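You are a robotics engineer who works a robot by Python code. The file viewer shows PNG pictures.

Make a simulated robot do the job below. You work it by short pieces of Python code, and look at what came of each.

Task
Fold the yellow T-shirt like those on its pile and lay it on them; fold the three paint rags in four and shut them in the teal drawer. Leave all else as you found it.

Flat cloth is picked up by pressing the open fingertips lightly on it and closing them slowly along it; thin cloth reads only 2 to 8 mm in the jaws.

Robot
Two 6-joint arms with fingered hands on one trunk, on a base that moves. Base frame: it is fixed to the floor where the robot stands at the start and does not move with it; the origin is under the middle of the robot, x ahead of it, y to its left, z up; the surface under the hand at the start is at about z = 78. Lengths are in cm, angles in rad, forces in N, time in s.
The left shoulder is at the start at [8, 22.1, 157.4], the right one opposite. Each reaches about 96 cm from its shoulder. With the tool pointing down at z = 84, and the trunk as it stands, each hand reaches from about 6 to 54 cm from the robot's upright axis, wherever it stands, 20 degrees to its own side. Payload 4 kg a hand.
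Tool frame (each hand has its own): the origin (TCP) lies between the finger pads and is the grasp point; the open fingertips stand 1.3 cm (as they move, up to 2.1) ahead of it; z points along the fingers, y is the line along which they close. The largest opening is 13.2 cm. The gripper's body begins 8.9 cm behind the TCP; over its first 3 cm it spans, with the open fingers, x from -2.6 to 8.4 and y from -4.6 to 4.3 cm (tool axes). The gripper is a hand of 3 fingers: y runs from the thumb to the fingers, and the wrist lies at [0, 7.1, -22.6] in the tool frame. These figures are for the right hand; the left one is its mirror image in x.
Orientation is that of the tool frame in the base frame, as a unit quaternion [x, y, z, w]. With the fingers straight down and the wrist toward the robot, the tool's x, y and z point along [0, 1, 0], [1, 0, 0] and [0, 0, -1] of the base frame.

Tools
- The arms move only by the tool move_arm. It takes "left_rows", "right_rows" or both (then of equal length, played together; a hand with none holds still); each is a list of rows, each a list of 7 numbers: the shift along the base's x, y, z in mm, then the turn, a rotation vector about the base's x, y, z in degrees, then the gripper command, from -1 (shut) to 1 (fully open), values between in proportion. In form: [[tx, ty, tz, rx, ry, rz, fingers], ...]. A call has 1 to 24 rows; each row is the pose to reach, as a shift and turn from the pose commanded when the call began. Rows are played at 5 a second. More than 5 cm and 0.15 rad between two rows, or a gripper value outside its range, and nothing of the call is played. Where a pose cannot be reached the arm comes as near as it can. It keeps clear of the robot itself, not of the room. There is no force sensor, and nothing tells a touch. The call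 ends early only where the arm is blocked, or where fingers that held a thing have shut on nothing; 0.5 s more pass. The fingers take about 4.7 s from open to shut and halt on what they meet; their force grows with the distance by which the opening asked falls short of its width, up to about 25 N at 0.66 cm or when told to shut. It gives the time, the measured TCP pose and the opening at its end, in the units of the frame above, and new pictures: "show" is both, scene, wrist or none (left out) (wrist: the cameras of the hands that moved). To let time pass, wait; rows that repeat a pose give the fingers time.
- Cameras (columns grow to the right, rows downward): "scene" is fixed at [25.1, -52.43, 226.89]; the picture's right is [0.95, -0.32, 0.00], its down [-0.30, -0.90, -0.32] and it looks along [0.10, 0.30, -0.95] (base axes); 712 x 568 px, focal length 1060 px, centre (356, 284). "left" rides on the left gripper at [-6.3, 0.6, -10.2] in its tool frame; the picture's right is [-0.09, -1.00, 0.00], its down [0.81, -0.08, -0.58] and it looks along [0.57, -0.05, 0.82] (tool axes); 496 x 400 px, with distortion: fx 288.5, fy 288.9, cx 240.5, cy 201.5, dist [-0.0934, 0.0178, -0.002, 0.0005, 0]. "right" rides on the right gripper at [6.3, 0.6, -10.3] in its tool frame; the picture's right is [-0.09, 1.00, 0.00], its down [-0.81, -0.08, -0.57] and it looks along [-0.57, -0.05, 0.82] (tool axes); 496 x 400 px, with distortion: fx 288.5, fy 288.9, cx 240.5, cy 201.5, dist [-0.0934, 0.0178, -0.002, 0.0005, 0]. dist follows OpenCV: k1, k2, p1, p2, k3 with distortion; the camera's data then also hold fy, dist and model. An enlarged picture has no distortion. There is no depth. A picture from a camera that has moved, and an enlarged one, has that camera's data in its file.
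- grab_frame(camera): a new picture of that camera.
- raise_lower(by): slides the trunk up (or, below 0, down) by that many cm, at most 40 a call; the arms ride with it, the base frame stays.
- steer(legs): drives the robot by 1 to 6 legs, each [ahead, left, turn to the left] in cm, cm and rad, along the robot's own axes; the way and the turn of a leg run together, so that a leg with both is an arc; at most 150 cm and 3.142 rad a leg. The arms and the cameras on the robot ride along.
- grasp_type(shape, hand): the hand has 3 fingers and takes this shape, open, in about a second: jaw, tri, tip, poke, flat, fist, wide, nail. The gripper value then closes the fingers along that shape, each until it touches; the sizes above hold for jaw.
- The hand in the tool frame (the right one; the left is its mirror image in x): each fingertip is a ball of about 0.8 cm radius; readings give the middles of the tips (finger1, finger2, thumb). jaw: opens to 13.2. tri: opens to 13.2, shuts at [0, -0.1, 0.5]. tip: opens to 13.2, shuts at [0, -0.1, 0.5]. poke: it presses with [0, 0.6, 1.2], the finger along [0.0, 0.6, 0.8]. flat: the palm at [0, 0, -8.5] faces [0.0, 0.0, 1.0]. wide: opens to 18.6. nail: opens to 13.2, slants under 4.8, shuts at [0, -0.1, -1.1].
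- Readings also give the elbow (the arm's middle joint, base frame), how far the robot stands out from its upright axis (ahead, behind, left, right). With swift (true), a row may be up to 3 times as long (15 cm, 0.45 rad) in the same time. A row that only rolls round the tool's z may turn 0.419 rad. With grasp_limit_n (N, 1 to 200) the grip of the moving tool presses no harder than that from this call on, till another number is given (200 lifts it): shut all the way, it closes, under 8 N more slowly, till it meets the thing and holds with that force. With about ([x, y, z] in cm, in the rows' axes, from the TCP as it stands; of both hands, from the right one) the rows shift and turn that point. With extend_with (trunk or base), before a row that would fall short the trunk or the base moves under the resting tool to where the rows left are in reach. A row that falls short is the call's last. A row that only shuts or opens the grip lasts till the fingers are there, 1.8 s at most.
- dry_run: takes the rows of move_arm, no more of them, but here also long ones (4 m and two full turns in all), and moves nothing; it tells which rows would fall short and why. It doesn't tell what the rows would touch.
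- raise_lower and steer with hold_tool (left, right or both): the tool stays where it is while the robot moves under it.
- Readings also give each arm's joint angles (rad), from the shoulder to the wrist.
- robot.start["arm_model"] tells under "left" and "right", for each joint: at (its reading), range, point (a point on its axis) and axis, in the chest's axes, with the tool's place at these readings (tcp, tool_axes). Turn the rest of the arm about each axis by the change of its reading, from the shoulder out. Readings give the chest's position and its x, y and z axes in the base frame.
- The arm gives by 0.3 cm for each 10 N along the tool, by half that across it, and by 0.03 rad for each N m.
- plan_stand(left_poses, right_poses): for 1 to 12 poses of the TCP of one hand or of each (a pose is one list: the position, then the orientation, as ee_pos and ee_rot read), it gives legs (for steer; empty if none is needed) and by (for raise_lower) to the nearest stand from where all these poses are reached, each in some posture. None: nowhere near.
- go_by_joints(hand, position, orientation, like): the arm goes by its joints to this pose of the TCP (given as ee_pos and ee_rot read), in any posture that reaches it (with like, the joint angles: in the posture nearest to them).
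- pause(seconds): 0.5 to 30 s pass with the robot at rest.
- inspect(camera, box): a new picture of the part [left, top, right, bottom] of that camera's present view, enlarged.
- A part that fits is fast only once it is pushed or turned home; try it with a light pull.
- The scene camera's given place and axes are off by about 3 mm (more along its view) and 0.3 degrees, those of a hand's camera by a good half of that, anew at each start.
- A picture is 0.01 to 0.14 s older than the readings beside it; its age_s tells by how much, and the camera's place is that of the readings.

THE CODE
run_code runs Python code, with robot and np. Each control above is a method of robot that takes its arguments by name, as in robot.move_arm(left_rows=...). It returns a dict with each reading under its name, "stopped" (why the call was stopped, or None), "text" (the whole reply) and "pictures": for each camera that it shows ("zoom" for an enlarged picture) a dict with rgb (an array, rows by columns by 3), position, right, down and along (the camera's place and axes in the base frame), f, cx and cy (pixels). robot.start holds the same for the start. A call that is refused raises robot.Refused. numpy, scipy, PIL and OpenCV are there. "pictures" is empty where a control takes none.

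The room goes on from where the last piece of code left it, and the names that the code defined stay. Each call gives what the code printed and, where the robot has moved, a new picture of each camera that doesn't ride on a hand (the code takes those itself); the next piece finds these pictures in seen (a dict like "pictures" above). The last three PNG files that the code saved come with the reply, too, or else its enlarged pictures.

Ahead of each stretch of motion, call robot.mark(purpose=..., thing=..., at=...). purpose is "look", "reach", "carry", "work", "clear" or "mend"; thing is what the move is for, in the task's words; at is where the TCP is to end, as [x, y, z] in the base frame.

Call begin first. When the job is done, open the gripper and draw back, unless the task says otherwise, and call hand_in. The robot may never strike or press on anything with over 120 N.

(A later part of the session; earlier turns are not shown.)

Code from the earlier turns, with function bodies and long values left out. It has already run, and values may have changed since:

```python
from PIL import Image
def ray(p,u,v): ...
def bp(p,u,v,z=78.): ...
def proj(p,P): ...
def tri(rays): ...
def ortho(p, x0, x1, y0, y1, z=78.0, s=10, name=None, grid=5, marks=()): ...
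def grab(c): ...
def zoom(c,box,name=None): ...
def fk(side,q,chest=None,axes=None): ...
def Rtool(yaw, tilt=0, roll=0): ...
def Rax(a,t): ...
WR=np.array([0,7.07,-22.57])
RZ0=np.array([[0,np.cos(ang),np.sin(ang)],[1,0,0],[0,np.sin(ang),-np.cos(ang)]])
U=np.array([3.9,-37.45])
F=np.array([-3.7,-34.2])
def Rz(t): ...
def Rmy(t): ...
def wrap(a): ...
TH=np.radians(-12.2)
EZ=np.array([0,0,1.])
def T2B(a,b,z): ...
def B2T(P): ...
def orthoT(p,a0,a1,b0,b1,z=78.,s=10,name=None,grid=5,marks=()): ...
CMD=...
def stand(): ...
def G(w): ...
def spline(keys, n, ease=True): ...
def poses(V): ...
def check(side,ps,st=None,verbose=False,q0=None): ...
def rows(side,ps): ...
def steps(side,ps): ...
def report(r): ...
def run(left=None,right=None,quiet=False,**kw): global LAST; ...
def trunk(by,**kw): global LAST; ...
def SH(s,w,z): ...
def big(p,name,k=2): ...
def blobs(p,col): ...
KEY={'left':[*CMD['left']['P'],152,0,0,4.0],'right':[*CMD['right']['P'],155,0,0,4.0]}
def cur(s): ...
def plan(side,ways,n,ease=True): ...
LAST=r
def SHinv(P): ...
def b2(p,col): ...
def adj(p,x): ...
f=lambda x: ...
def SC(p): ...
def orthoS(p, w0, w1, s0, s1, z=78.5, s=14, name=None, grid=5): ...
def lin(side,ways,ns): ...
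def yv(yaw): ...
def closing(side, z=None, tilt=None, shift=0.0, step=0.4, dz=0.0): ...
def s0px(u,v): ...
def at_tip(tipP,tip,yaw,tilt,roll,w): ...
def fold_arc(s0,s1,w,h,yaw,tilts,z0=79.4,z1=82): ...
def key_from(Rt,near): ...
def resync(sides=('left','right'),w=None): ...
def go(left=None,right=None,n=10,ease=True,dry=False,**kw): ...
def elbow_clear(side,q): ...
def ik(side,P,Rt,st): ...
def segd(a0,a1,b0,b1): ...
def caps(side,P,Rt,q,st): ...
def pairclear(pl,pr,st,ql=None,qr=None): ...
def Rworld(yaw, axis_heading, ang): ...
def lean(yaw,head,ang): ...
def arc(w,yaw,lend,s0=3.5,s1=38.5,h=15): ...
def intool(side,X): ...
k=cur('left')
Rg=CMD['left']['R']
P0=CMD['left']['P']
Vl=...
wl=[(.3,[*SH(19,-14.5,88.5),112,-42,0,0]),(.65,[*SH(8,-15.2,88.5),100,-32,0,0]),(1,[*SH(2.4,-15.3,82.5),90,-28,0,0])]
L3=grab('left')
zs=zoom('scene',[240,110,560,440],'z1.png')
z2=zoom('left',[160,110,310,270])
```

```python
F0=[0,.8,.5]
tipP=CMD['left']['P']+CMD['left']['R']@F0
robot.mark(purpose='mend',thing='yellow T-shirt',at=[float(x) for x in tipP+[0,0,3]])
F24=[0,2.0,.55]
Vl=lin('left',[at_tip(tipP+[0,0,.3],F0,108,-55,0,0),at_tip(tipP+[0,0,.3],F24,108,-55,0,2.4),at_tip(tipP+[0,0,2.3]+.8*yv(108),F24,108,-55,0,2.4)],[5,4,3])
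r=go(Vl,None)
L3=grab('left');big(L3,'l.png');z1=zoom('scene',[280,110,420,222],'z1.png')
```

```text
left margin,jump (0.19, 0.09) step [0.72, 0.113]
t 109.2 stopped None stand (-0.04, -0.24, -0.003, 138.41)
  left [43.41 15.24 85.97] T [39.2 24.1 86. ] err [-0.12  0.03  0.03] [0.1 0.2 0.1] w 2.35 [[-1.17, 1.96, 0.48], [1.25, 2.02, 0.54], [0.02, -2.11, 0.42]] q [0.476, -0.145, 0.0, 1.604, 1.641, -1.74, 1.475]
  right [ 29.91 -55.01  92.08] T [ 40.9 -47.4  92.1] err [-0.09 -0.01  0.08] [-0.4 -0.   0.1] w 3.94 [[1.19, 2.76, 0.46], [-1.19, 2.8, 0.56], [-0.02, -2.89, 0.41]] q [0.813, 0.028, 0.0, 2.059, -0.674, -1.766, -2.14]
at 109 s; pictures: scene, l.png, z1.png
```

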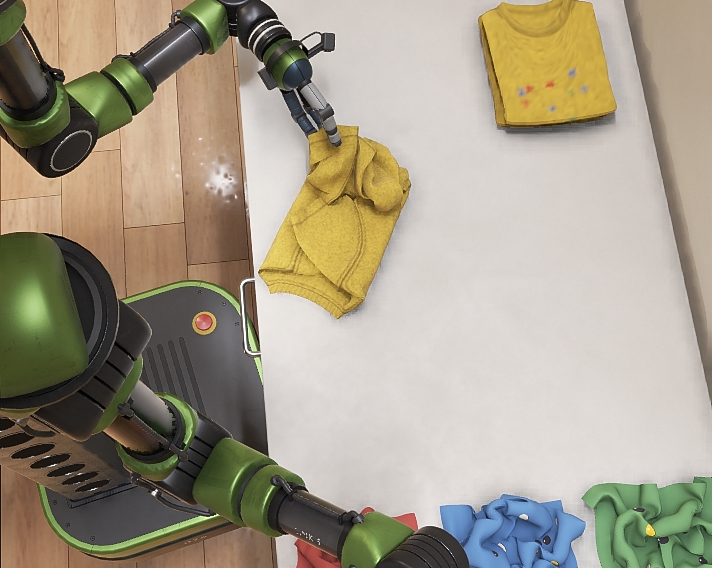

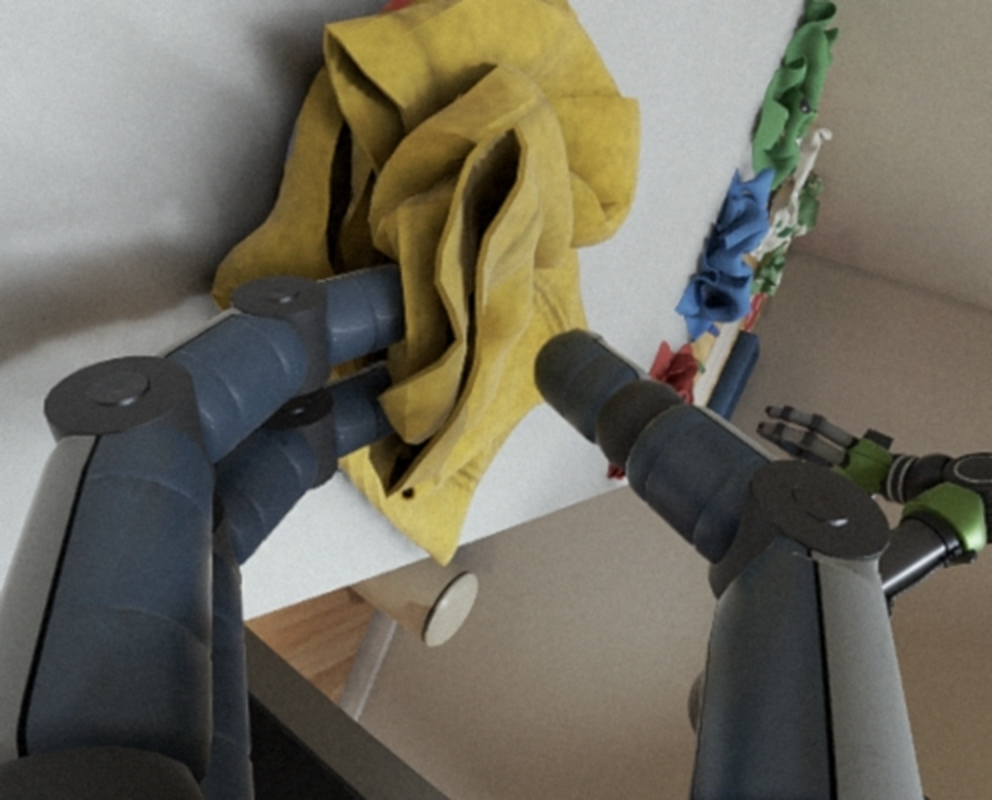

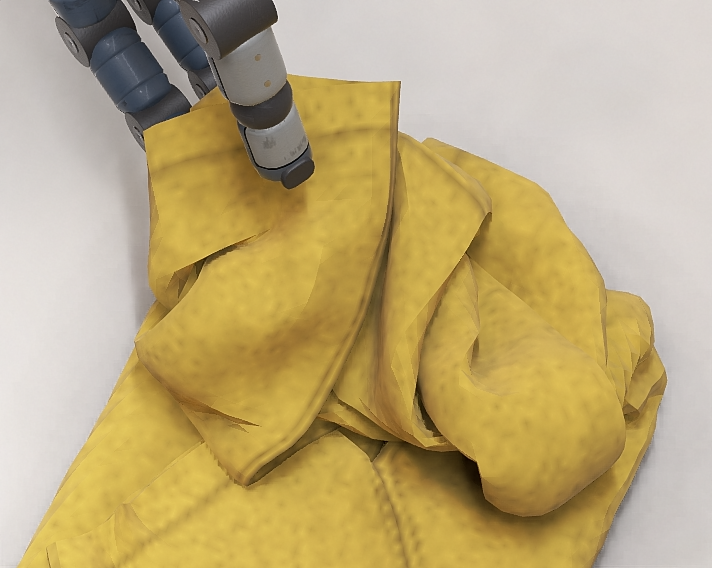

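```python
tipP=CMD['left']['P']+CMD['left']['R']@F24
Vl=lin('left',[at_tip(tipP,F0,108,-55,0,0)]*2,[6,1]);r=go(Vl,None,quiet=True);print(r['left_gripper_width'])
wl=[(.5,[*SH(1,-14.5,92),106,-38,0,0]),(1,[*SH(0,-13.5,98),108,-15,0,0])]
r=go(wl,None,n=10)
L3=grab('left');big(L3,'l.png');z1=zoom('scene',[240,40,490,340],'z1.png')
```

```text
left margin,jump (0.24, 0.01) step [0.2, 0.0]
0.77
left margin,jump (0.18, 0.1) step [1.85, 0.105]
t 113.4 stopped None stand (-0.04, -0.24, -0.003, 138.41)
  left [45.98 16.25 98.01] T [41.5 25.6 98. ] err [-0.13  0.02  0.01] [-0.3  0.2  0.1] w 0.75 [[-1.12, 0.65, 0.33], [1.25, 0.68, 0.21], [0.04, -0.52, 0.04]] q [0.185, 0.021, 0.0, 2.176, 1.0, -1.824, 2.168]
  right [ 29.92 -55.02  92.07] T [ 40.9 -47.5  92.1] err [-0.08 -0.02  0.07] [-0.4 -0.   0.1] w 3.94 [[1.19, 2.76, 0.46], [-1.19, 2.8, 0.56], [-0.02, -2.89, 0.41]] q [0.813, 0.028, 0.0, 2.061, -0.674, -1.766, -2.142]
at 114 s; pictures: scene, l.png, z1.png
```

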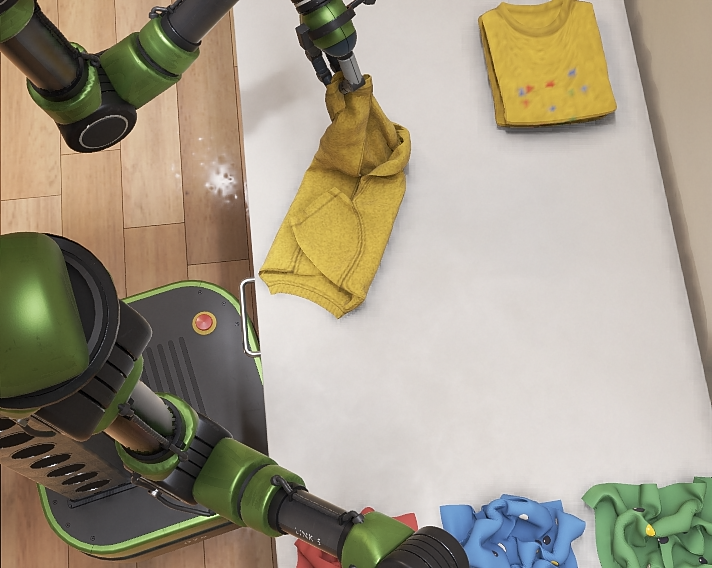

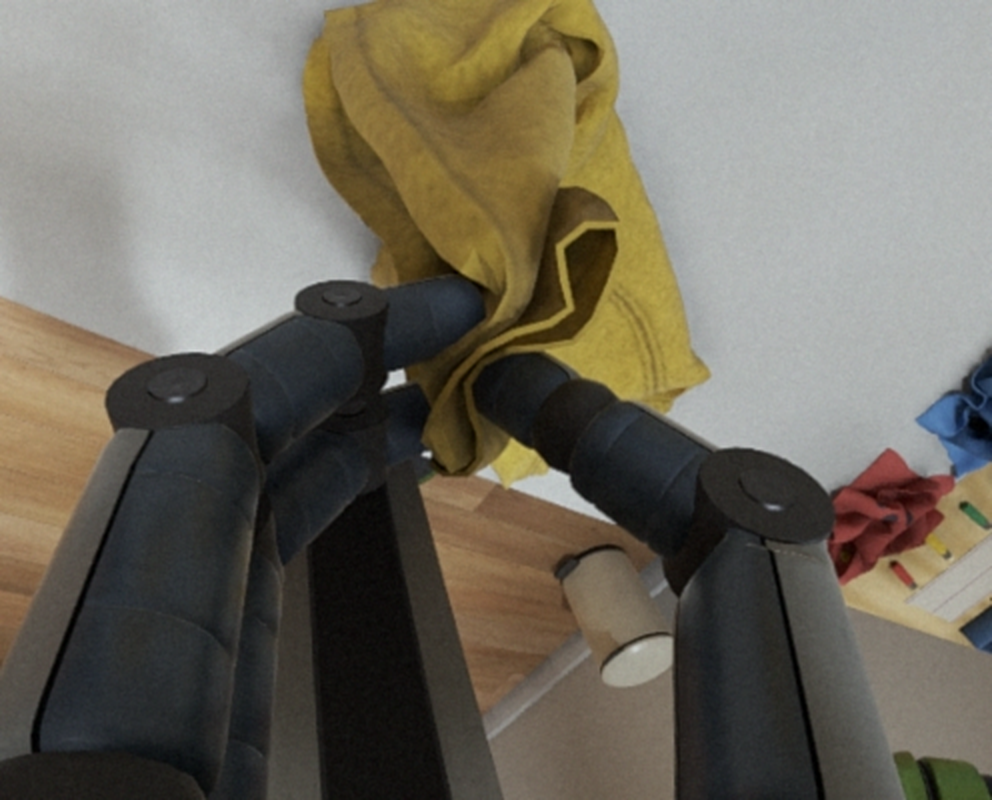

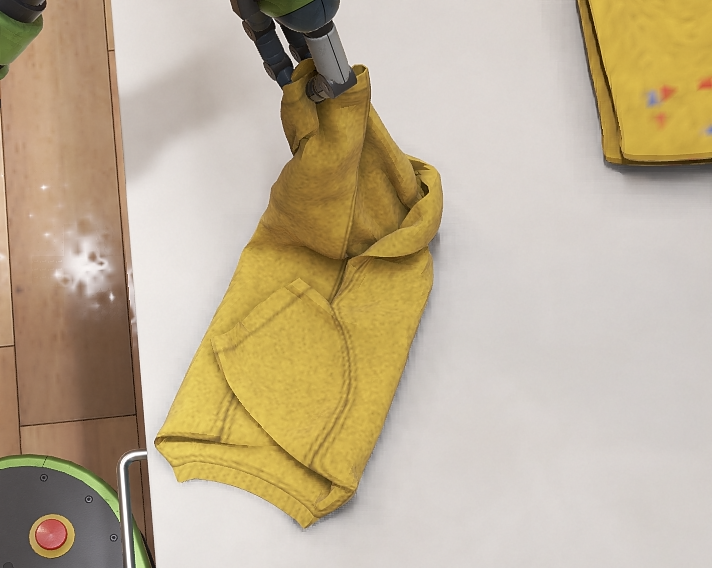

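```python
z1=zoom('scene',[310,60,460,190],'z1.png')
z2=zoom('left',[135,0,335,160]);Image.fromarray(z2['rgb']).resize((992,788),Image.LANCZOS).save('z2.png')
for zz in(78.5,80,82,84):print(SHinv(bp(L3,164,7,zz)),proj(SC(z1),bp(L3,164,7,zz)).round())
```

```text
[ -5.12 -10.52  78.5 ] [[269. 253.]]
[ -5.19 -10.53  80.  ] [[269. 232.]]
[ -5.29 -10.55  82.  ] [[269. 202.]]
[ -5.38 -10.57  84.  ] [[269. 172.]]
at 114 s; pictures: z1.png, z2.png
```

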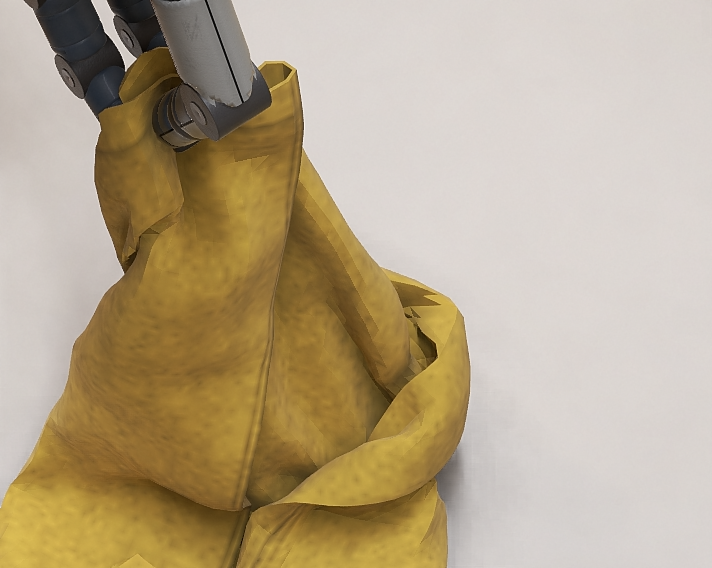

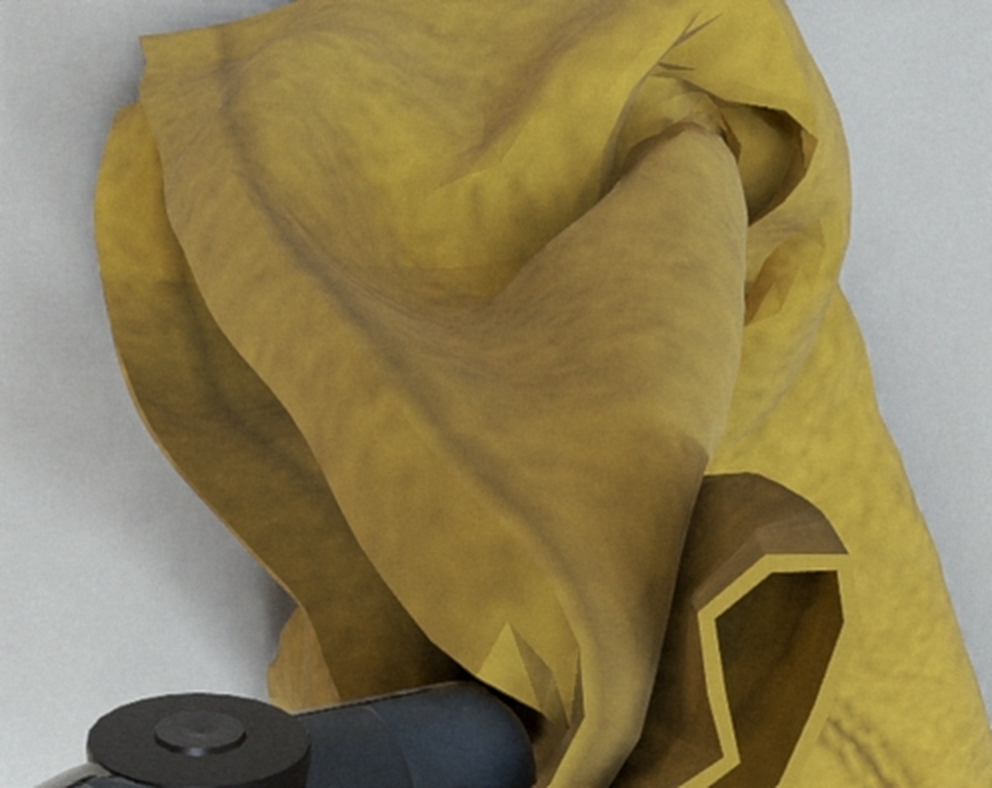

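```python
def frame(o,head):
    u=yv(head);v=yv(head-90)
    return lambda a,b,z:np.array([o[0],o[1],0])+a*u+b*v+z*EZ
O2=SH(6,-19.2,0);print(O2,B2T(O2))
def seq(head,O,yl=40,yr=180):
    UV=frame(O,head);L=[];Rr=[]
    def add(pl,pr,ll=0,lr=0):
        L.append((pl,Rworld(head+yl,head,ll),0));Rr.append((pr,Rworld(head-yr,head,lr),0))
    add(UV(22.7,2.3,82),UV(22.5,14.3,79.4),-15,0)
    for t in(.2,.5,.8,1):
        a=np.pi*t;u=3.5+18.5*np.cos(a);z=80+2*t+15*max(np.sin(a),0)**.9
        add(UV(u,2.3,z),UV(u,14.3,z),-10+25*t,15*t)
    add(UV(1.5,2.3,79.5),UV(1.5,14.3,79.5));add(UV(-3,2.3,100),UV(-3,14.3,100))
    return L,Rr
res=[]
for a_ in(-3,0,4,8):
  for b_ in(2,8,14):
    for h_ in(0,12,24):
      for cz in(138.4,146):
        st=(*T2B(a_,b_,0)[:2],TH+np.radians(h_),cz)
        o=pairclear(*seq(55,O2),st)
        if o[0]!='unreach':res.append((min(o[0][0]/10,o[1],o[2]),(a_,b_,h_,cz),o))
res.sort(key=lambda x:-x[0])
for x in res[:14]:print(x)
print([x for x in res if x[1][3]<140][:5])
```

```text
[38.62731128 12.68421751  0.        ] [35.07445832 20.56066449  0.        ]
(0.19, (-3, 14, 12, 138.4), ((2.4, 6, 'cam', 'body'), 0.19, 0.21))
(0.13, (-3, 14, 0, 138.4), ((2.4, 6, 'cam', 'body'), 0.14, 0.13))
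(0.13, (0, 14, 12, 146), ((2.4, 6, 'cam', 'body'), 0.29, 0.13))
(0.12, (0, 14, 0, 138.4), ((2.4, 6, 'cam', 'body'), 0.12, 0.24))
(0.11, (-3, 8, 12, 138.4), ((2.4, 6, 'cam', 'body'), 0.11, 0.25))
(0.1, (0, 14, 12, 138.4), ((2.4, 6, 'cam', 'body'), 0.17, 0.1))
(0.1, (4, 8, 12, 146), ((2.4, 6, 'cam', 'body'), 0.2, 0.1))
(0.09, (-3, 14, 24, 146), ((1.8, 4, 'wr', 'fore'), 0.39, 0.09))
(0.09, (8, 2, 24, 146), ((2.4, 6, 'cam', 'body'), 0.12, 0.09))
(0.08, (0, 8, 12, 138.4), ((2.4, 6, 'cam', 'body'), 0.08, 0.16))
(0.08, (4, 14, 0, 146), ((2.4, 6, 'cam', 'body'), 0.08, 0.18))
(0.08, (8, 8, 12, 146), ((2.4, 6, 'cam', 'body'), 0.16, 0.08))
(0.07, (-3, 2, 24, 138.4), ((2.4, 6, 'cam', 'body'), 0.07, 0.11))
(0.06, (4, 14, 0, 138.4), ((2.4, 6, 'cam', 'body'), 0.06, 0.19))
[(0.19, (-3, 14, 12, 138.4), ((2.4, 6, 'cam', 'body'), 0.19, 0.21)), (0.13, (-3, 14, 0, 138.4), ((2.4, 6, 'cam', 'body'), 0.14, 0.13)), (0.12, (0, 14, 0, 138.4), ((2.4, 6, 'cam', 'body'), 0.12, 0.24)), (0.11, (-3, 8, 12, 138.4), ((2.4, 6, 'cam', 'body'), 0.11, 0.25)), (0.1, (0, 14, 12, 138.4), ((2.4, 6, 'cam', 'body'), 0.17, 0.1))]
at 114 s; pictures: none, as the robot has not moved
```

```python
def steer(legs,hold=None):
    global LAST
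    s0=stand();kw={'hold_tool':hold} if hold else {}
    r=robot.steer(legs=legs,**kw);LAST=r;s1=stand()
    M=Rz(s1[2]-s0[2])
    for s in('left','right'):
        if hold not in(s,'both'):
            CMD[s]['P']=M@(CMD[s]['P']-[s0[0],s0[1],0])+[s1[0],s1[1],0];CMD[s]['R']=M@CMD[s]['R']
            KEY[s][3]+=np.degrees(s1[2]-s0[2])
    report(r);return r
robot.mark(purpose='mend',thing='yellow T-shirt',at=[50.8,20.,80.])
r=steer([[1.8,13,0]],hold='left')
print([ (k,r[k]) for k in r if k not in LAST or 'reach' in k or 'short' in k])
UV=frame(O2,55)
wl=[(1,[*UV(10,-7.5,93),100,-15,0,0])]
wr=[(.4,[43,-20,91,-10,30,0,4]),(.75,[49,4,90,-75,10,0,4.2]),(1,[50,17,88,-112,0,0,4.4])]
V=go(wl,wr,n=24,dry=True);print(pairclear(poses(V['left']),poses(V['right']),stand()))
```

```text
t 117.6 stopped None stand (1.83, 12.89, -0.003, 138.41)
  left [46.06 16.04 98.03] T [41.6 25.4 98. ] err [-0.05 -0.19  0.03] [-0.3  0.1 -0.1] w 0.75 [[-1.12, 0.65, 0.33], [1.25, 0.68, 0.21], [0.04, -0.52, 0.04]] q [-0.202, -0.021, 0.0, 2.224, 0.796, -1.581, 2.368]
  right [ 31.55 -42.21  92.05] T [ 39.8 -34.6  92. ] err [-0.32 -0.34  0.05] [-0.4 -0.  -0.1] w 3.94 [[1.19, 2.76, 0.46], [-1.19, 2.8, 0.56], [-0.02, -2.89, 0.41]] q [0.813, 0.028, 0.0, 2.059, -0.674, -1.766, -2.142]
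[]
left margin,jump (0.23, 0.02) step [0.59, 0.006]
right margin,jump (-0.28, 0.32) step [3.43, 0.171]
right hand would fall short: row 4, 5, 6, 7, 8, 9, 10, 11, 12, 13, 14, 15, 16, 17, 18, 19, 20, 21, 22, 23, 24 (row 4: joint 5 at its end (1 is at the shoulder); short by 2.8 cm and 0.175 rad; the last pose is in reach with the trunk moved by -10.0 cm; with extend_with the robot looks for a place from which the rows are in reach)
left fingertips at the last pose, as now bent (base frame): [[39.2, 25.8, 92.6], [36.8, 25.4, 92.6], [38.2, 24.5, 93.2]]
right fingertips at the last pose, as now bent (base frame): [[49.7, 13.7, 87.6], [47.5, 14.6, 87.6], [50.8, 19.4, 87.7]]
NOT OK
((6.5, 23, 'f2', 'body'), 0.23, -0.28)
at 118 s; pictures: scene
```

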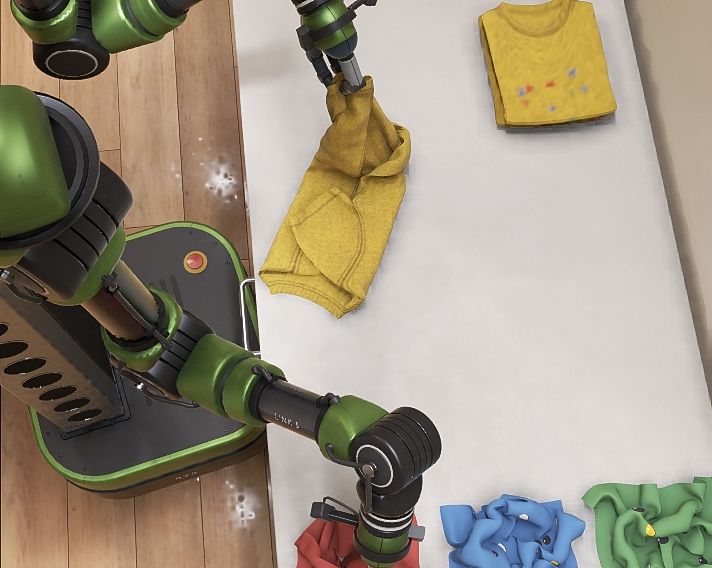

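```python
def fk2(side,q,st):
    sg=1 if side=='left' else -1
    Rb=Rz(st[2]);A=Rz(q[0]*sg)
    W=np.array([7.58,22.1*sg,0])+A@(Rmy(q[1])@[U[0],0,U[1]]+Rmy(q[1]+q[3])@[F[0],0,F[1]])
    Rc=A@Rmy(q[1]+q[3])@Rz(q[4]*sg)@Rmy(q[5])@Rz(q[6]*sg)@RZ0
    return Rb@(W-Rc@WR)+[st[0]+.45*np.cos(st[2]),st[1]+.45*np.sin(st[2]),st[3]-.25],Rb@Rc
def qof(side,k,st=None,ref=None):
    o=ik(side,np.array(k[:3]),Rtool(*k[3:6]),st or stand())
    assert o,('unreachable',side,k)
    if ref is None:return o[0][0]
    return min(o,key=lambda a:np.abs(a[0]-ref).sum())[0]
def jpath(side,ways,n,ease=True):
    st=stand();k0=cur(side);q0=qof(side,k0,st,np.array(LAST[side+'_joint angles']))
    keys=[(0,[*q0,k0[6]])];flip=0 if q0[5]<0 else 1
    for t,k in ways:keys.append((t,[*ik(side,np.array(k[:3]),Rtool(*k[3:6]),st)[flip][0],k[6]]))
    Q=spline(keys,n,ease);V=[];near=k0[3:6]
    for q in Q:
        P,Rt=fk2(side,q[:7],st);near=key_from(Rt,near);V.append([*P,*near,q[7]])
    V[-1][:3]=ways[-1][1][:3]
    return np.array(V)
resync(['right']);print(fk2('right',LAST['right_joint angles'],stand())[0])
Vr=jpath('right',[(.5,[45,-16,91,-15,28,0,4]),(1,[50,17,88,-112,0,0,4.4])],28)
print(Vr.round(0)[::2]);Vl=plan('left',wl,28)
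V=go(Vl,Vr,dry=True);print(pairclear(poses(Vl),poses(Vr),stand()))
```

```text
[ 31.44426207 -42.29763556  91.9963778 ]
[[  32.  -41.   92.   60.    1.   -1.    4.]
 [  36.  -36.   91.   51.   11.   -5.    4.]
 [  39.  -30.   91.   39.   19.   -6.    4.]
 [  41.  -26.   91.   27.   25.   -5.    4.]
 [  43.  -22.   91.   15.   27.   -2.    4.]
 [  44.  -19.   91.    3.   28.   -1.    4.]
 [  45.  -17.   91.   -9.   28.    0.    4.]
 [  45.  -15.   91.  -21.   28.   -0.    4.]
 [  46.  -13.   91.  -34.   29.    0.    4.]
 [  47.  -10.   90.  -48.   29.    3.    4.]
 [  48.   -5.   89.  -64.   26.    6.    4.]
 [  49.    0.   89.  -81.   21.    8.    4.]
 [  50.    8.   88.  -97.   11.    7.    4.]
 [  50.   16.   88. -110.    1.    1.    4.]]
left margin,jump (0.23, 0.02) step [0.5, 0.005]
right margin,jump (-0.29, 0.19) step [4.43, 0.176]
right hand would fall short: row 5, 6, 7, 8, 9, 10, 11, 12, 13, 14, 15, 16, 17, 18, 19, 20, 21, 22, 23, 24 (row 5: joint 5 at its end (1 is at the shoulder); short by 2.5 cm and 0.105 rad; another posture of the arm reaches the last pose; with extend_with the robot looks for a place from which the rows are in reach)
left fingertips at the last pose, as now bent (base frame): [[40.1, 24.8, 93.1], [37.8, 24.3, 93.1], [39.1, 23.5, 93.7]]
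right fingertips at the last pose, as now bent (base frame): [[50.6, 1.1, 88.7], [48.3, 1.0, 88.3], [49.3, 6.6, 87.0]]
NOT OK
((6.5, 27, 'f2', 'body'), 0.23, -0.29)
at 118 s; pictures: scene
```

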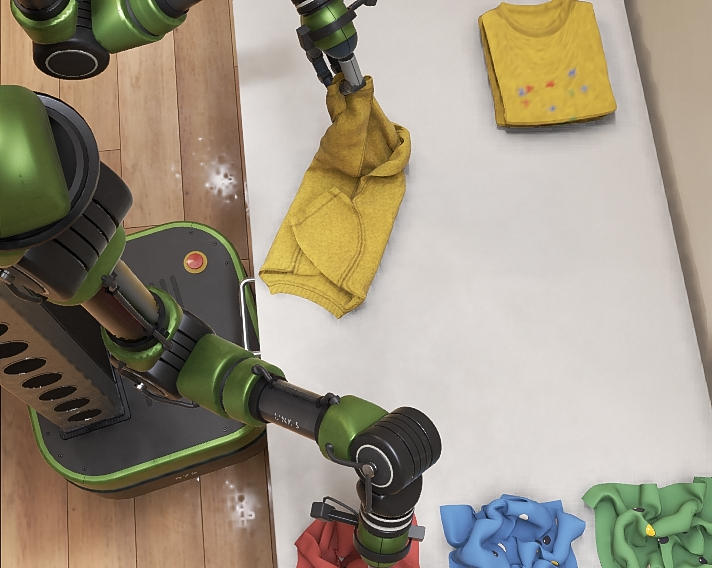

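```python
Vr=jpath('right',[(1,[50,17,88,-112,0,0,4.4])],36)
print(Vr.round(0)[::3]);Vl=plan('left',wl,36)
V=go(Vl,Vr,dry=True);print(pairclear(poses(Vl),poses(Vr),stand()))
```

```text
[[  32.  -42.   92.   61.    0.   -2.    4.]
 [  41.  -41.   92.   54.    6.  -16.    4.]
 [  49.  -38.   93.   48.   18.  -28.    4.]
 [  55.  -34.   94.   41.   32.  -36.    4.]
 [  60.  -30.   96.   30.   47.  -37.    4.]
 [  64.  -26.   97.    9.   61.  -25.    4.]
 [  65.  -21.   97.  -32.   65.    7.    4.]
 [  66.  -16.   95.  -66.   56.   32.    4.]
 [  65.   -9.   93.  -82.   40.   37.    4.]
 [  62.   -2.   91.  -91.   25.   32.    4.]
 [  58.    6.   89.  -99.   11.   21.    4.]
 [  52.   14.   88. -109.    2.    6.    4.]]
left margin,jump (0.23, 0.01) step [0.38, 0.004]
right margin,jump (0.24, 0.14) step [3.5, 0.124]
ok
((6.5, 35, 'f2', 'body'), 0.23, 0.24)
at 118 s; pictures: scene
```

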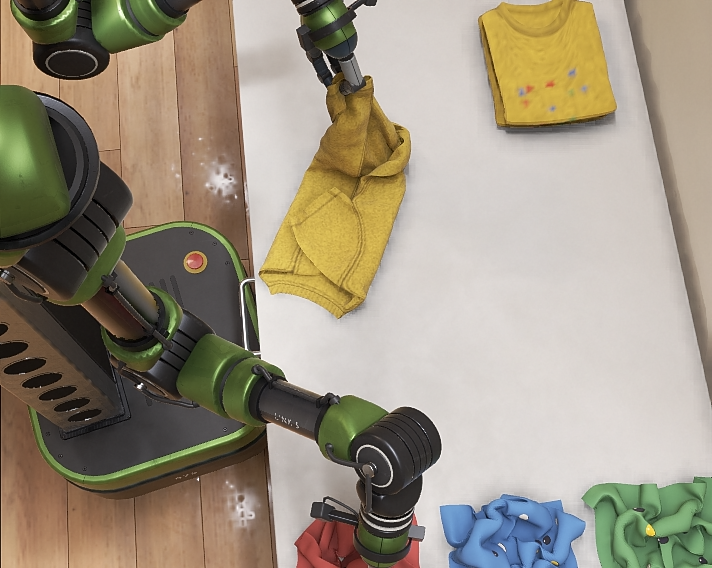

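```python
Vr=jpath('right',[(1,[52,17,89.5,-112,0,0,4.4])],32);Vl=plan('left',wl,32)
r=go(Vl,Vr)
L3=grab('left');big(L3,'l.png');R3=grab('right');big(R3,'r.png');z1=zoom('scene',[240,40,490,340],'z1.png')
```

```text
left margin,jump (0.23, 0.01) step [0.43, 0.005]
right margin,jump (0.24, 0.15) step [3.96, 0.139]
t 125.5 stopped None stand (1.83, 12.89, -0.003, 138.41)
  left [38.11 24.99 93.01] T [32.  32.5 93. ] err [-0.11 -0.19  0.01] [-0.4  0.1 -0.2] w 0.75 [[-1.12, 0.65, 0.33], [1.25, 0.68, 0.21], [0.04, -0.52, 0.04]] q [0.101, -0.269, 0.0, 2.297, 0.99, -1.77, 1.993]
  right [51.87 17.12 89.6 ] T [47.1 27.7 89.6] err [-0.13  0.12  0.1 ] [-0.2  0.  -0. ] w 4.29 [[1.23, 2.97, 0.49], [-1.22, 2.89, 0.56], [-0.01, -3.08, 0.38]] q [-0.469, 0.197, 0.0, 1.775, 0.442, -1.428, 2.48]
at 126 s; pictures: scene, l.png, r.png, z1.png
```

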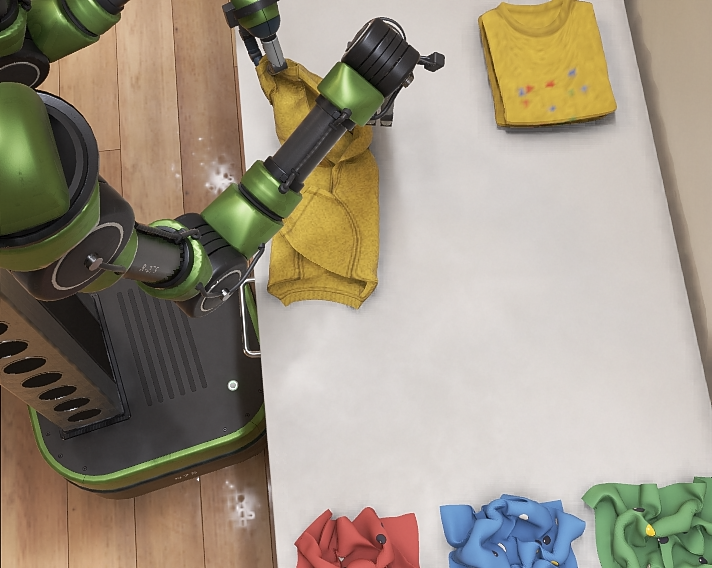

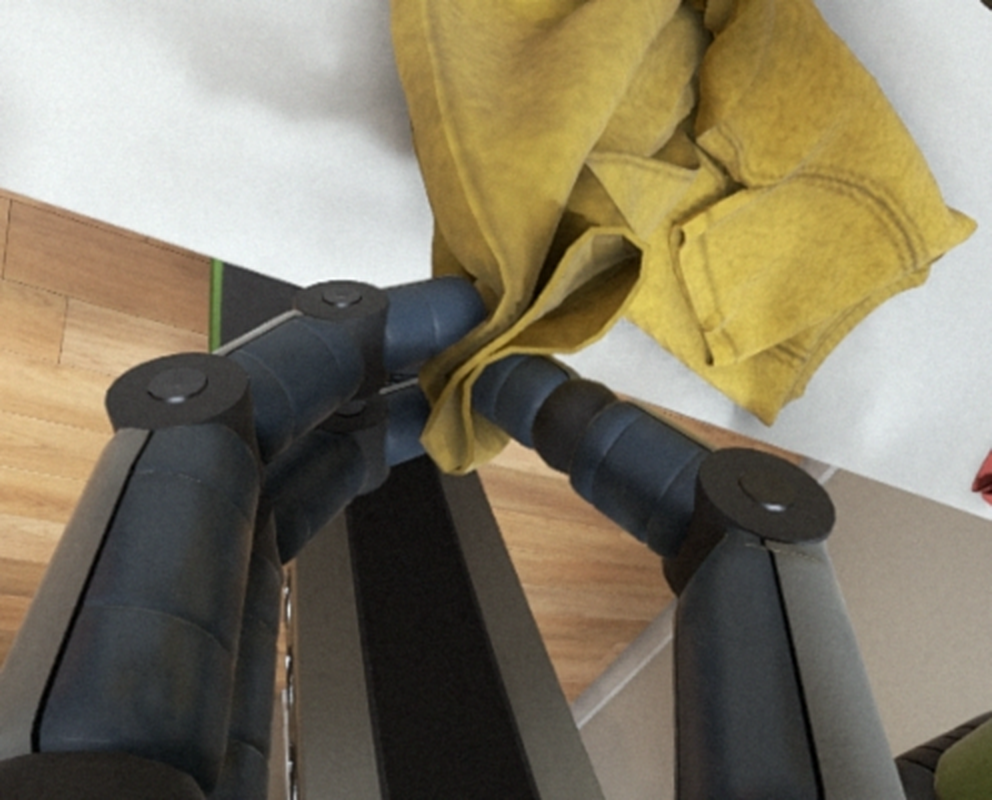

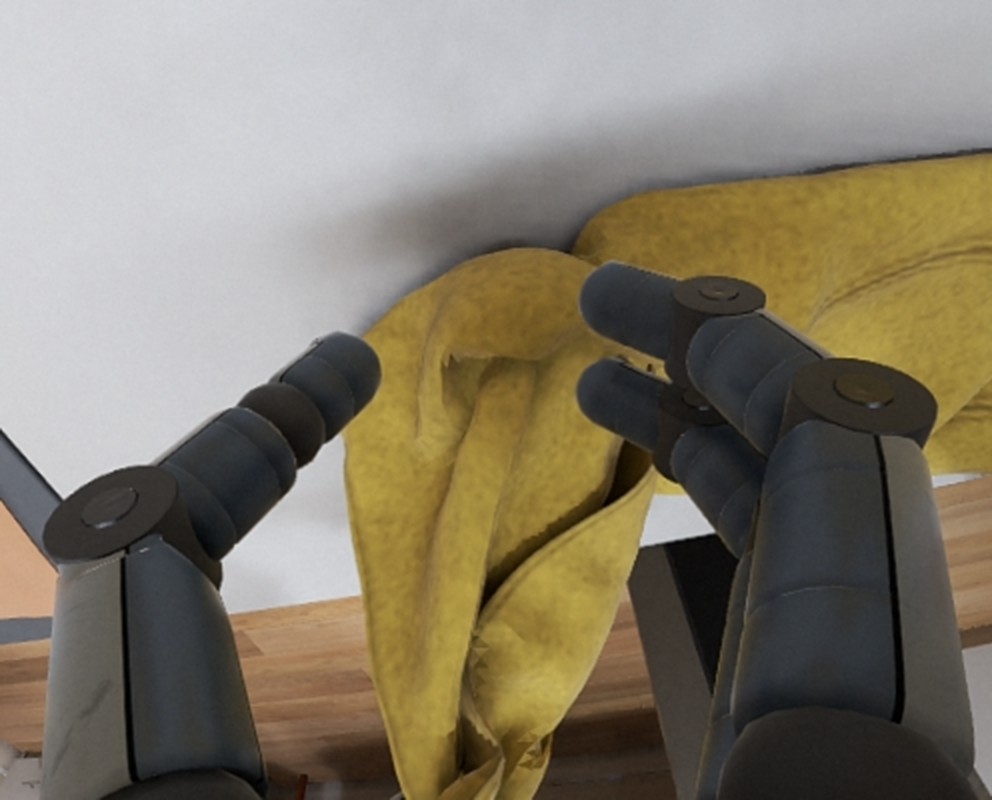

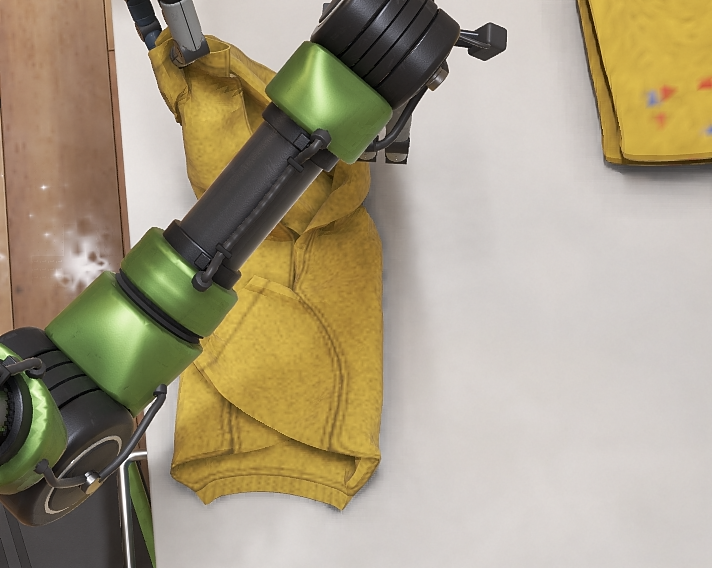

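```python
for uv in[(330,385),(345,435),(365,335),(440,275),(520,248),(578,252),(362,590)]:
    print(uv,[SHinv(bp(R3,uv[0]/2,uv[1]/2,zz)) for zz in(78.6,80,82)])
print(SHinv(CMD['left']['P']),SHinv(CMD['right']['P']))
z2=zoom('right',[140,110,315,250]);Image.fromarray(z2['rgb']).resize((992,788),Image.LANCZOS).save('z2.png')
zs=zoom('scene',[240,20,490,340]);orthoS(SC(zs),-28,5,-20,30,z=79,s=18,name='o.png');
```

```text
(330, 385) [array([-10.26, -15.29,  78.6 ]), array([ -9.73, -14.42,  80.  ]), array([ -8.97, -13.18,  82.  ])]
(345, 435) [array([-10.28, -18.1 ,  78.6 ]), array([ -9.74, -17.05,  80.  ]), array([ -8.98, -15.55,  82.  ])]
(365, 335) [array([ -8.16, -13.02,  78.6 ]), array([ -7.77, -12.3 ,  80.  ]), array([ -7.21, -11.28,  82.  ])]
(440, 275) [array([ -4.67, -10.75,  78.6 ]), array([ -4.51, -10.18,  80.  ]), array([-4.28, -9.37, 82.  ])]
(520, 248) [array([ -1.49, -10.  ,  78.6 ]), array([-1.54, -9.48, 80.  ]), array([-1.61, -8.74, 82.  ])]
(578, 252) [array([  0.71, -10.38,  78.6 ]), array([ 0.51, -9.84, 80.  ]), array([ 0.24, -9.07, 82.  ])]
(362, 590) [array([-12.18, -29.65,  78.6 ]), array([-11.52, -27.84,  80.  ]), array([-10.58, -25.25,  82.  ])]
[ -5.51 -24.08  93.  ] [-2.84 -8.28 89.5 ]
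at 126 s; pictures: z2.png, o.png
```

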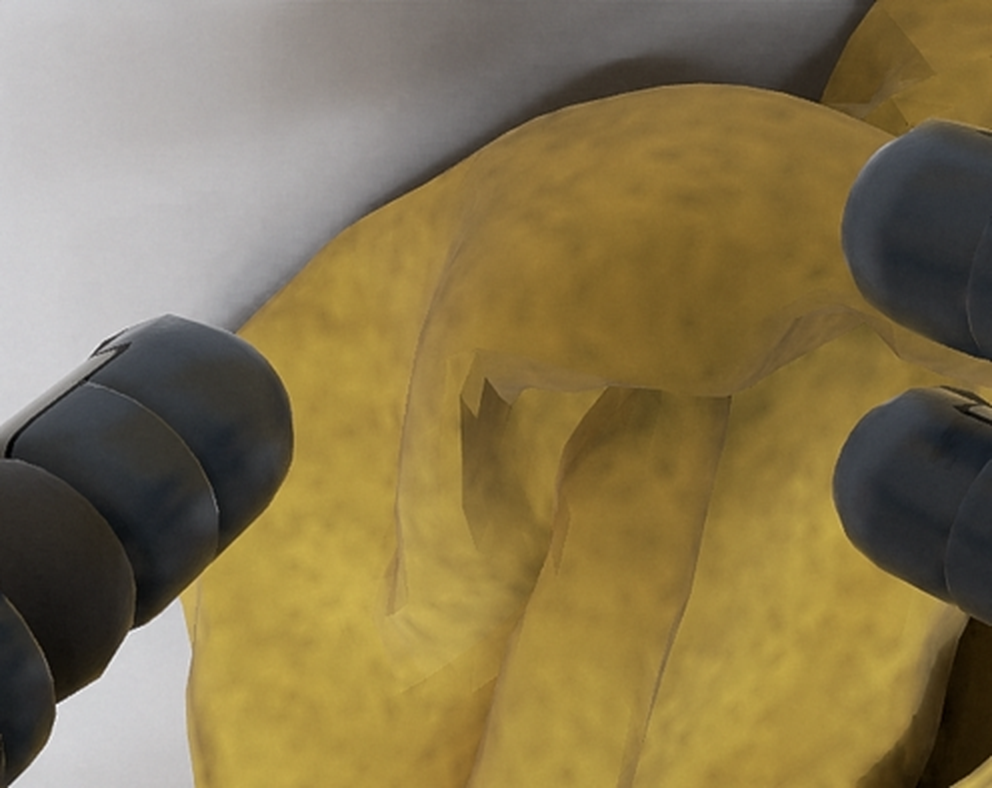

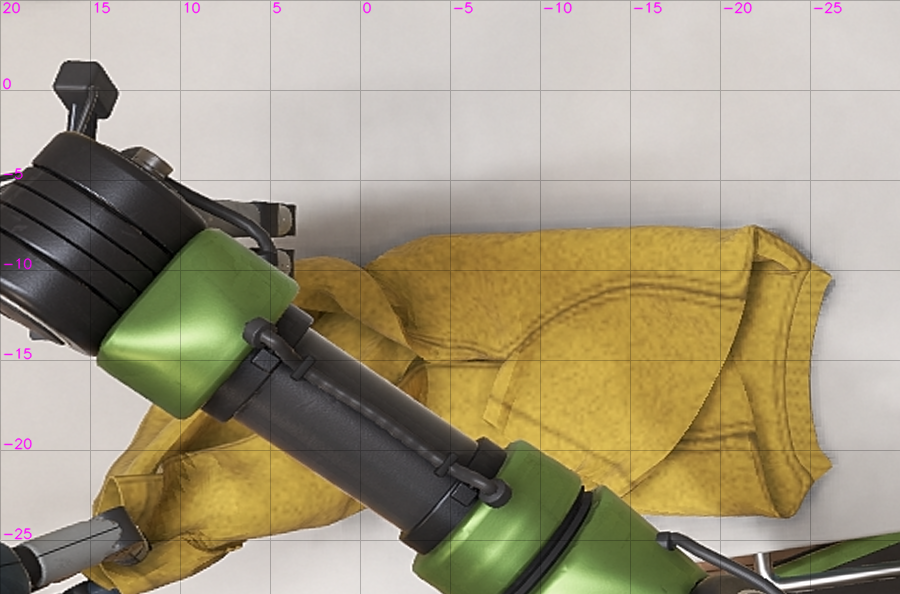

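```python
wr=[(1,[*SH(-7.3,-13.2,84),-88,0,0,4.2])]
Vr=plan('right',wr,7);print(pairclear([(CMD['left']['P'],CMD['left']['R'],0)]*7,poses(Vr),stand()))
r=go(None,Vr)
R4=grab('right');big(R4,'r.png');L4=grab('left');big(L4,'l.png')
```

```text
((3.1, 6, 'cam', 'body'), 0.23, 0.54)
right margin,jump (0.54, 0.07) step [1.64, 0.08]
t 127.6 stopped None stand (1.83, 12.89, -0.003, 138.41)
  left [38.11 25.   93.01] T [32.  32.5 93. ] err [-0.11 -0.18  0.01] [-0.4  0.1 -0.2] w 0.75 [[-1.12, 0.65, 0.33], [1.25, 0.68, 0.21], [0.04, -0.52, 0.04]] q [0.101, -0.269, 0.0, 2.297, 0.99, -1.77, 1.993]
  right [48.89 23.15 84.05] T [42.9 33.  84. ] err [-0.12  0.22  0.05] [-0.2  0.1  0.1] w 4.27 [[1.16, 2.89, 0.52], [-1.22, 2.89, 0.56], [-0.01, -3.08, 0.38]] q [-0.574, 0.237, 0.0, 1.557, 0.592, -1.421, 2.128]
at 128 s; pictures: scene, r.png, l.png
```

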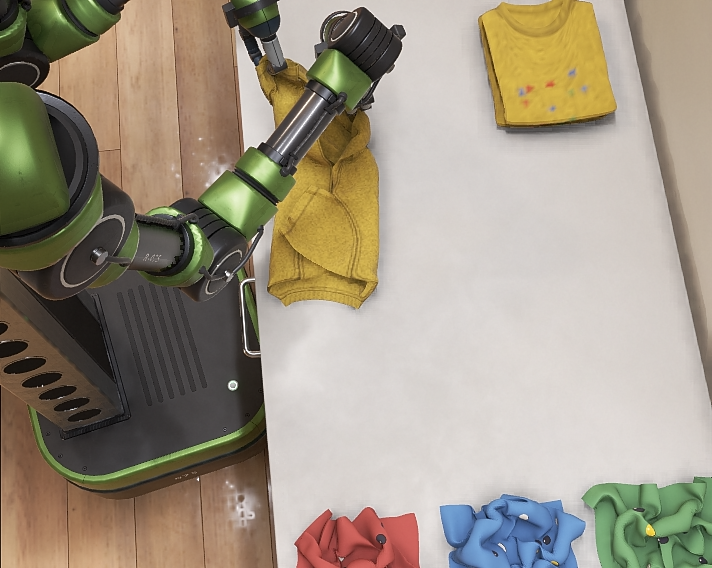

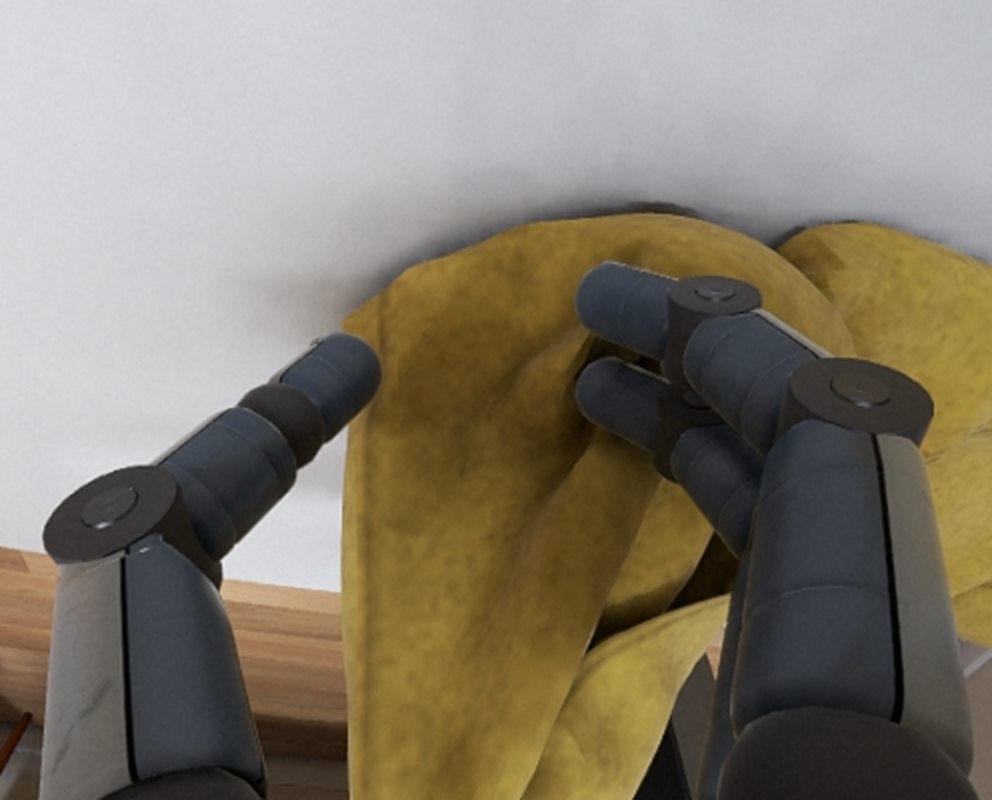

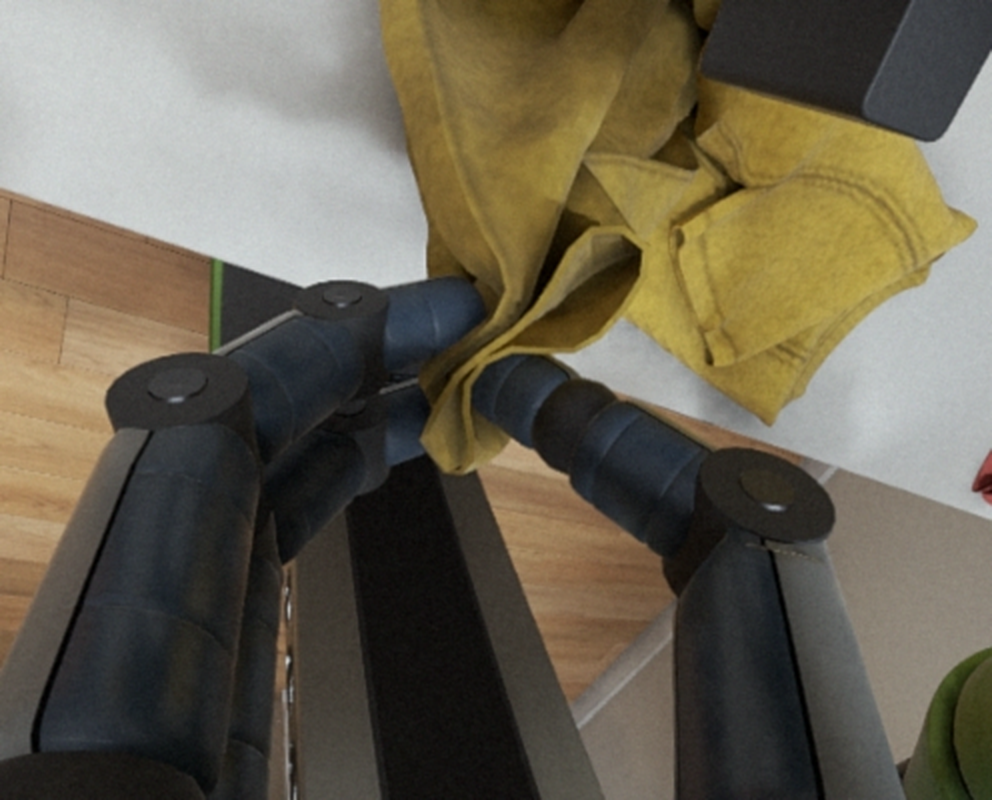

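```python
X,e=tri([ray(R4,405/2-.25,268/2-.25),ray(z2,365/2,218/2)]);print(SHinv(X),e)
for zz in(78.3,79,80,81):print(zz,SHinv(bp(R4,171,162.5,zz)),proj(R3,bp(R4,171,162.5,zz)).round()*2)
X,e=tri([ray(R4,590/2-.25,335/2-.25),ray(z2,470/2,352/2)]);print('ridge',SHinv(X),e)
X,e=tri([ray(R4,597/2-.25,640/2-.25),ray(R3,483/2,600/2)]);print('fold',SHinv(X),e)
z3=zoom('right',[150,90,310,218]);Image.fromarray(z3['rgb']).resize((992,788),Image.LANCZOS).save('z3.png')
```

```text
[ -9.66 -21.15  59.12] [1.0342381377017165, 1.0342381377017067]
78.3 [-10.85 -16.56  78.3 ] [[326. 406.]]
79 [-10.78 -16.16  79.  ] [[322. 408.]]
80 [-10.69 -15.58  80.  ] [[316. 410.]]
81 [-10.59 -15.01  81.  ] [[308. 412.]]
ridge [ -4.56 -12.89  81.04] [0.3756337457878233, 0.3756337457878321]
fold [ -3.76 -17.22  88.05] [0.6632008340716782, 0.6632008340716763]
at 128 s; pictures: z3.png
```

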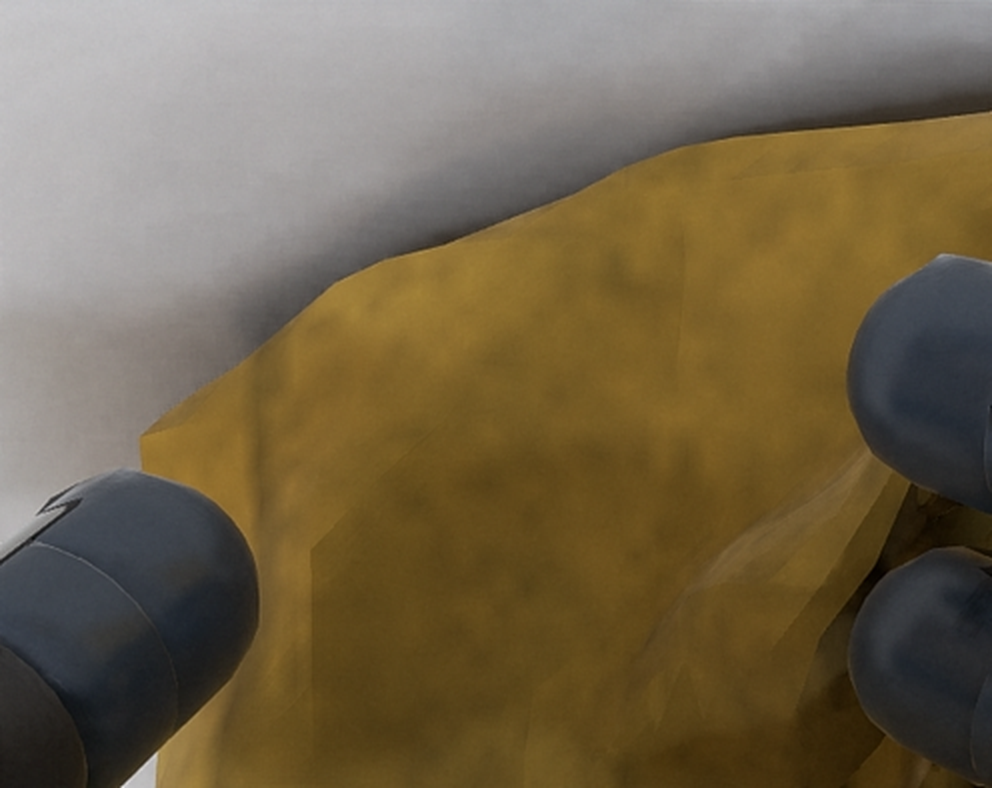

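```python
wr=[(1,[*SH(-7.3,-14.3,79.3),-82,1.2,0,4.2])]
wl=[(1,[*SH(-6.5,-24.3,92),112,-22,0,0])]
Vr=plan('right',wr,6);Vl=plan('left',wl,6);pc=pairclear(poses(Vl),poses(Vr),stand());print(pc)
assert pc[0][0]>2
r=go(Vl,Vr)
R4=grab('right');big(R4,'r0.png',1)
r=go(None,closing('right',step=.42,dz=-.1))
R4=grab('right');big(R4,'r.png')
```

```text
((2.5, 5, 'tip', 'body'), 0.11, 0.59)
left margin,jump (0.11, 0.04) step [0.32, 0.054]
right margin,jump (0.59, 0.03) step [1.07, 0.024]
t 129.2 stopped None stand (1.83, 12.89, -0.003, 138.43)
  left [38.26 26.05 92.08] T [31.9 33.5 92.1] err [-0.11 -0.13  0.08] [-0.3  0.  -0.3] w 0.73 [[-1.12, 0.65, 0.33], [1.25, 0.68, 0.21], [0.04, -0.52, 0.04]] q [0.222, -0.374, 0.0, 2.295, 1.063, -1.599, 1.957]
  right [47.91 23.5  79.59] T [41.9 33.1 79.6] err [-0.08  0.17  0.29] [ 0.2 -0.  -0.1] w 4.27 [[1.16, 2.89, 0.52], [-1.22, 2.89, 0.56], [-0.01, -3.08, 0.38]] q [-0.592, 0.236, 0.0, 1.429, 0.616, -1.37, 1.988]
right margin,jump (0.64, 0.01) step [0.02, 0.0]
t 132.6 stopped None stand (1.83, 12.89, -0.003, 138.42)
  left [38.25 26.05 92.06] T [31.9 33.5 92.1] err [-0.12 -0.13  0.06] [-0.3  0.  -0.3] w 0.73 [[-1.12, 0.65, 0.33], [1.25, 0.68, 0.21], [0.04, -0.52, 0.04]] q [0.223, -0.374, 0.0, 2.295, 1.065, -1.599, 1.957]
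  right [47.85 23.53 79.35] T [41.8 33.1 79.4] err [-0.14  0.2   0.15] [ 0.2  0.2 -0.1] w 1.17 [[1.19, 0.86, 0.25], [-1.22, 0.96, 0.36], [-0.02, -0.58, -0.02]] q [-0.593, 0.237, 0.0, 1.422, 0.618, -1.367, 1.984]
at 133 s; pictures: scene, r0.png, r.png
```

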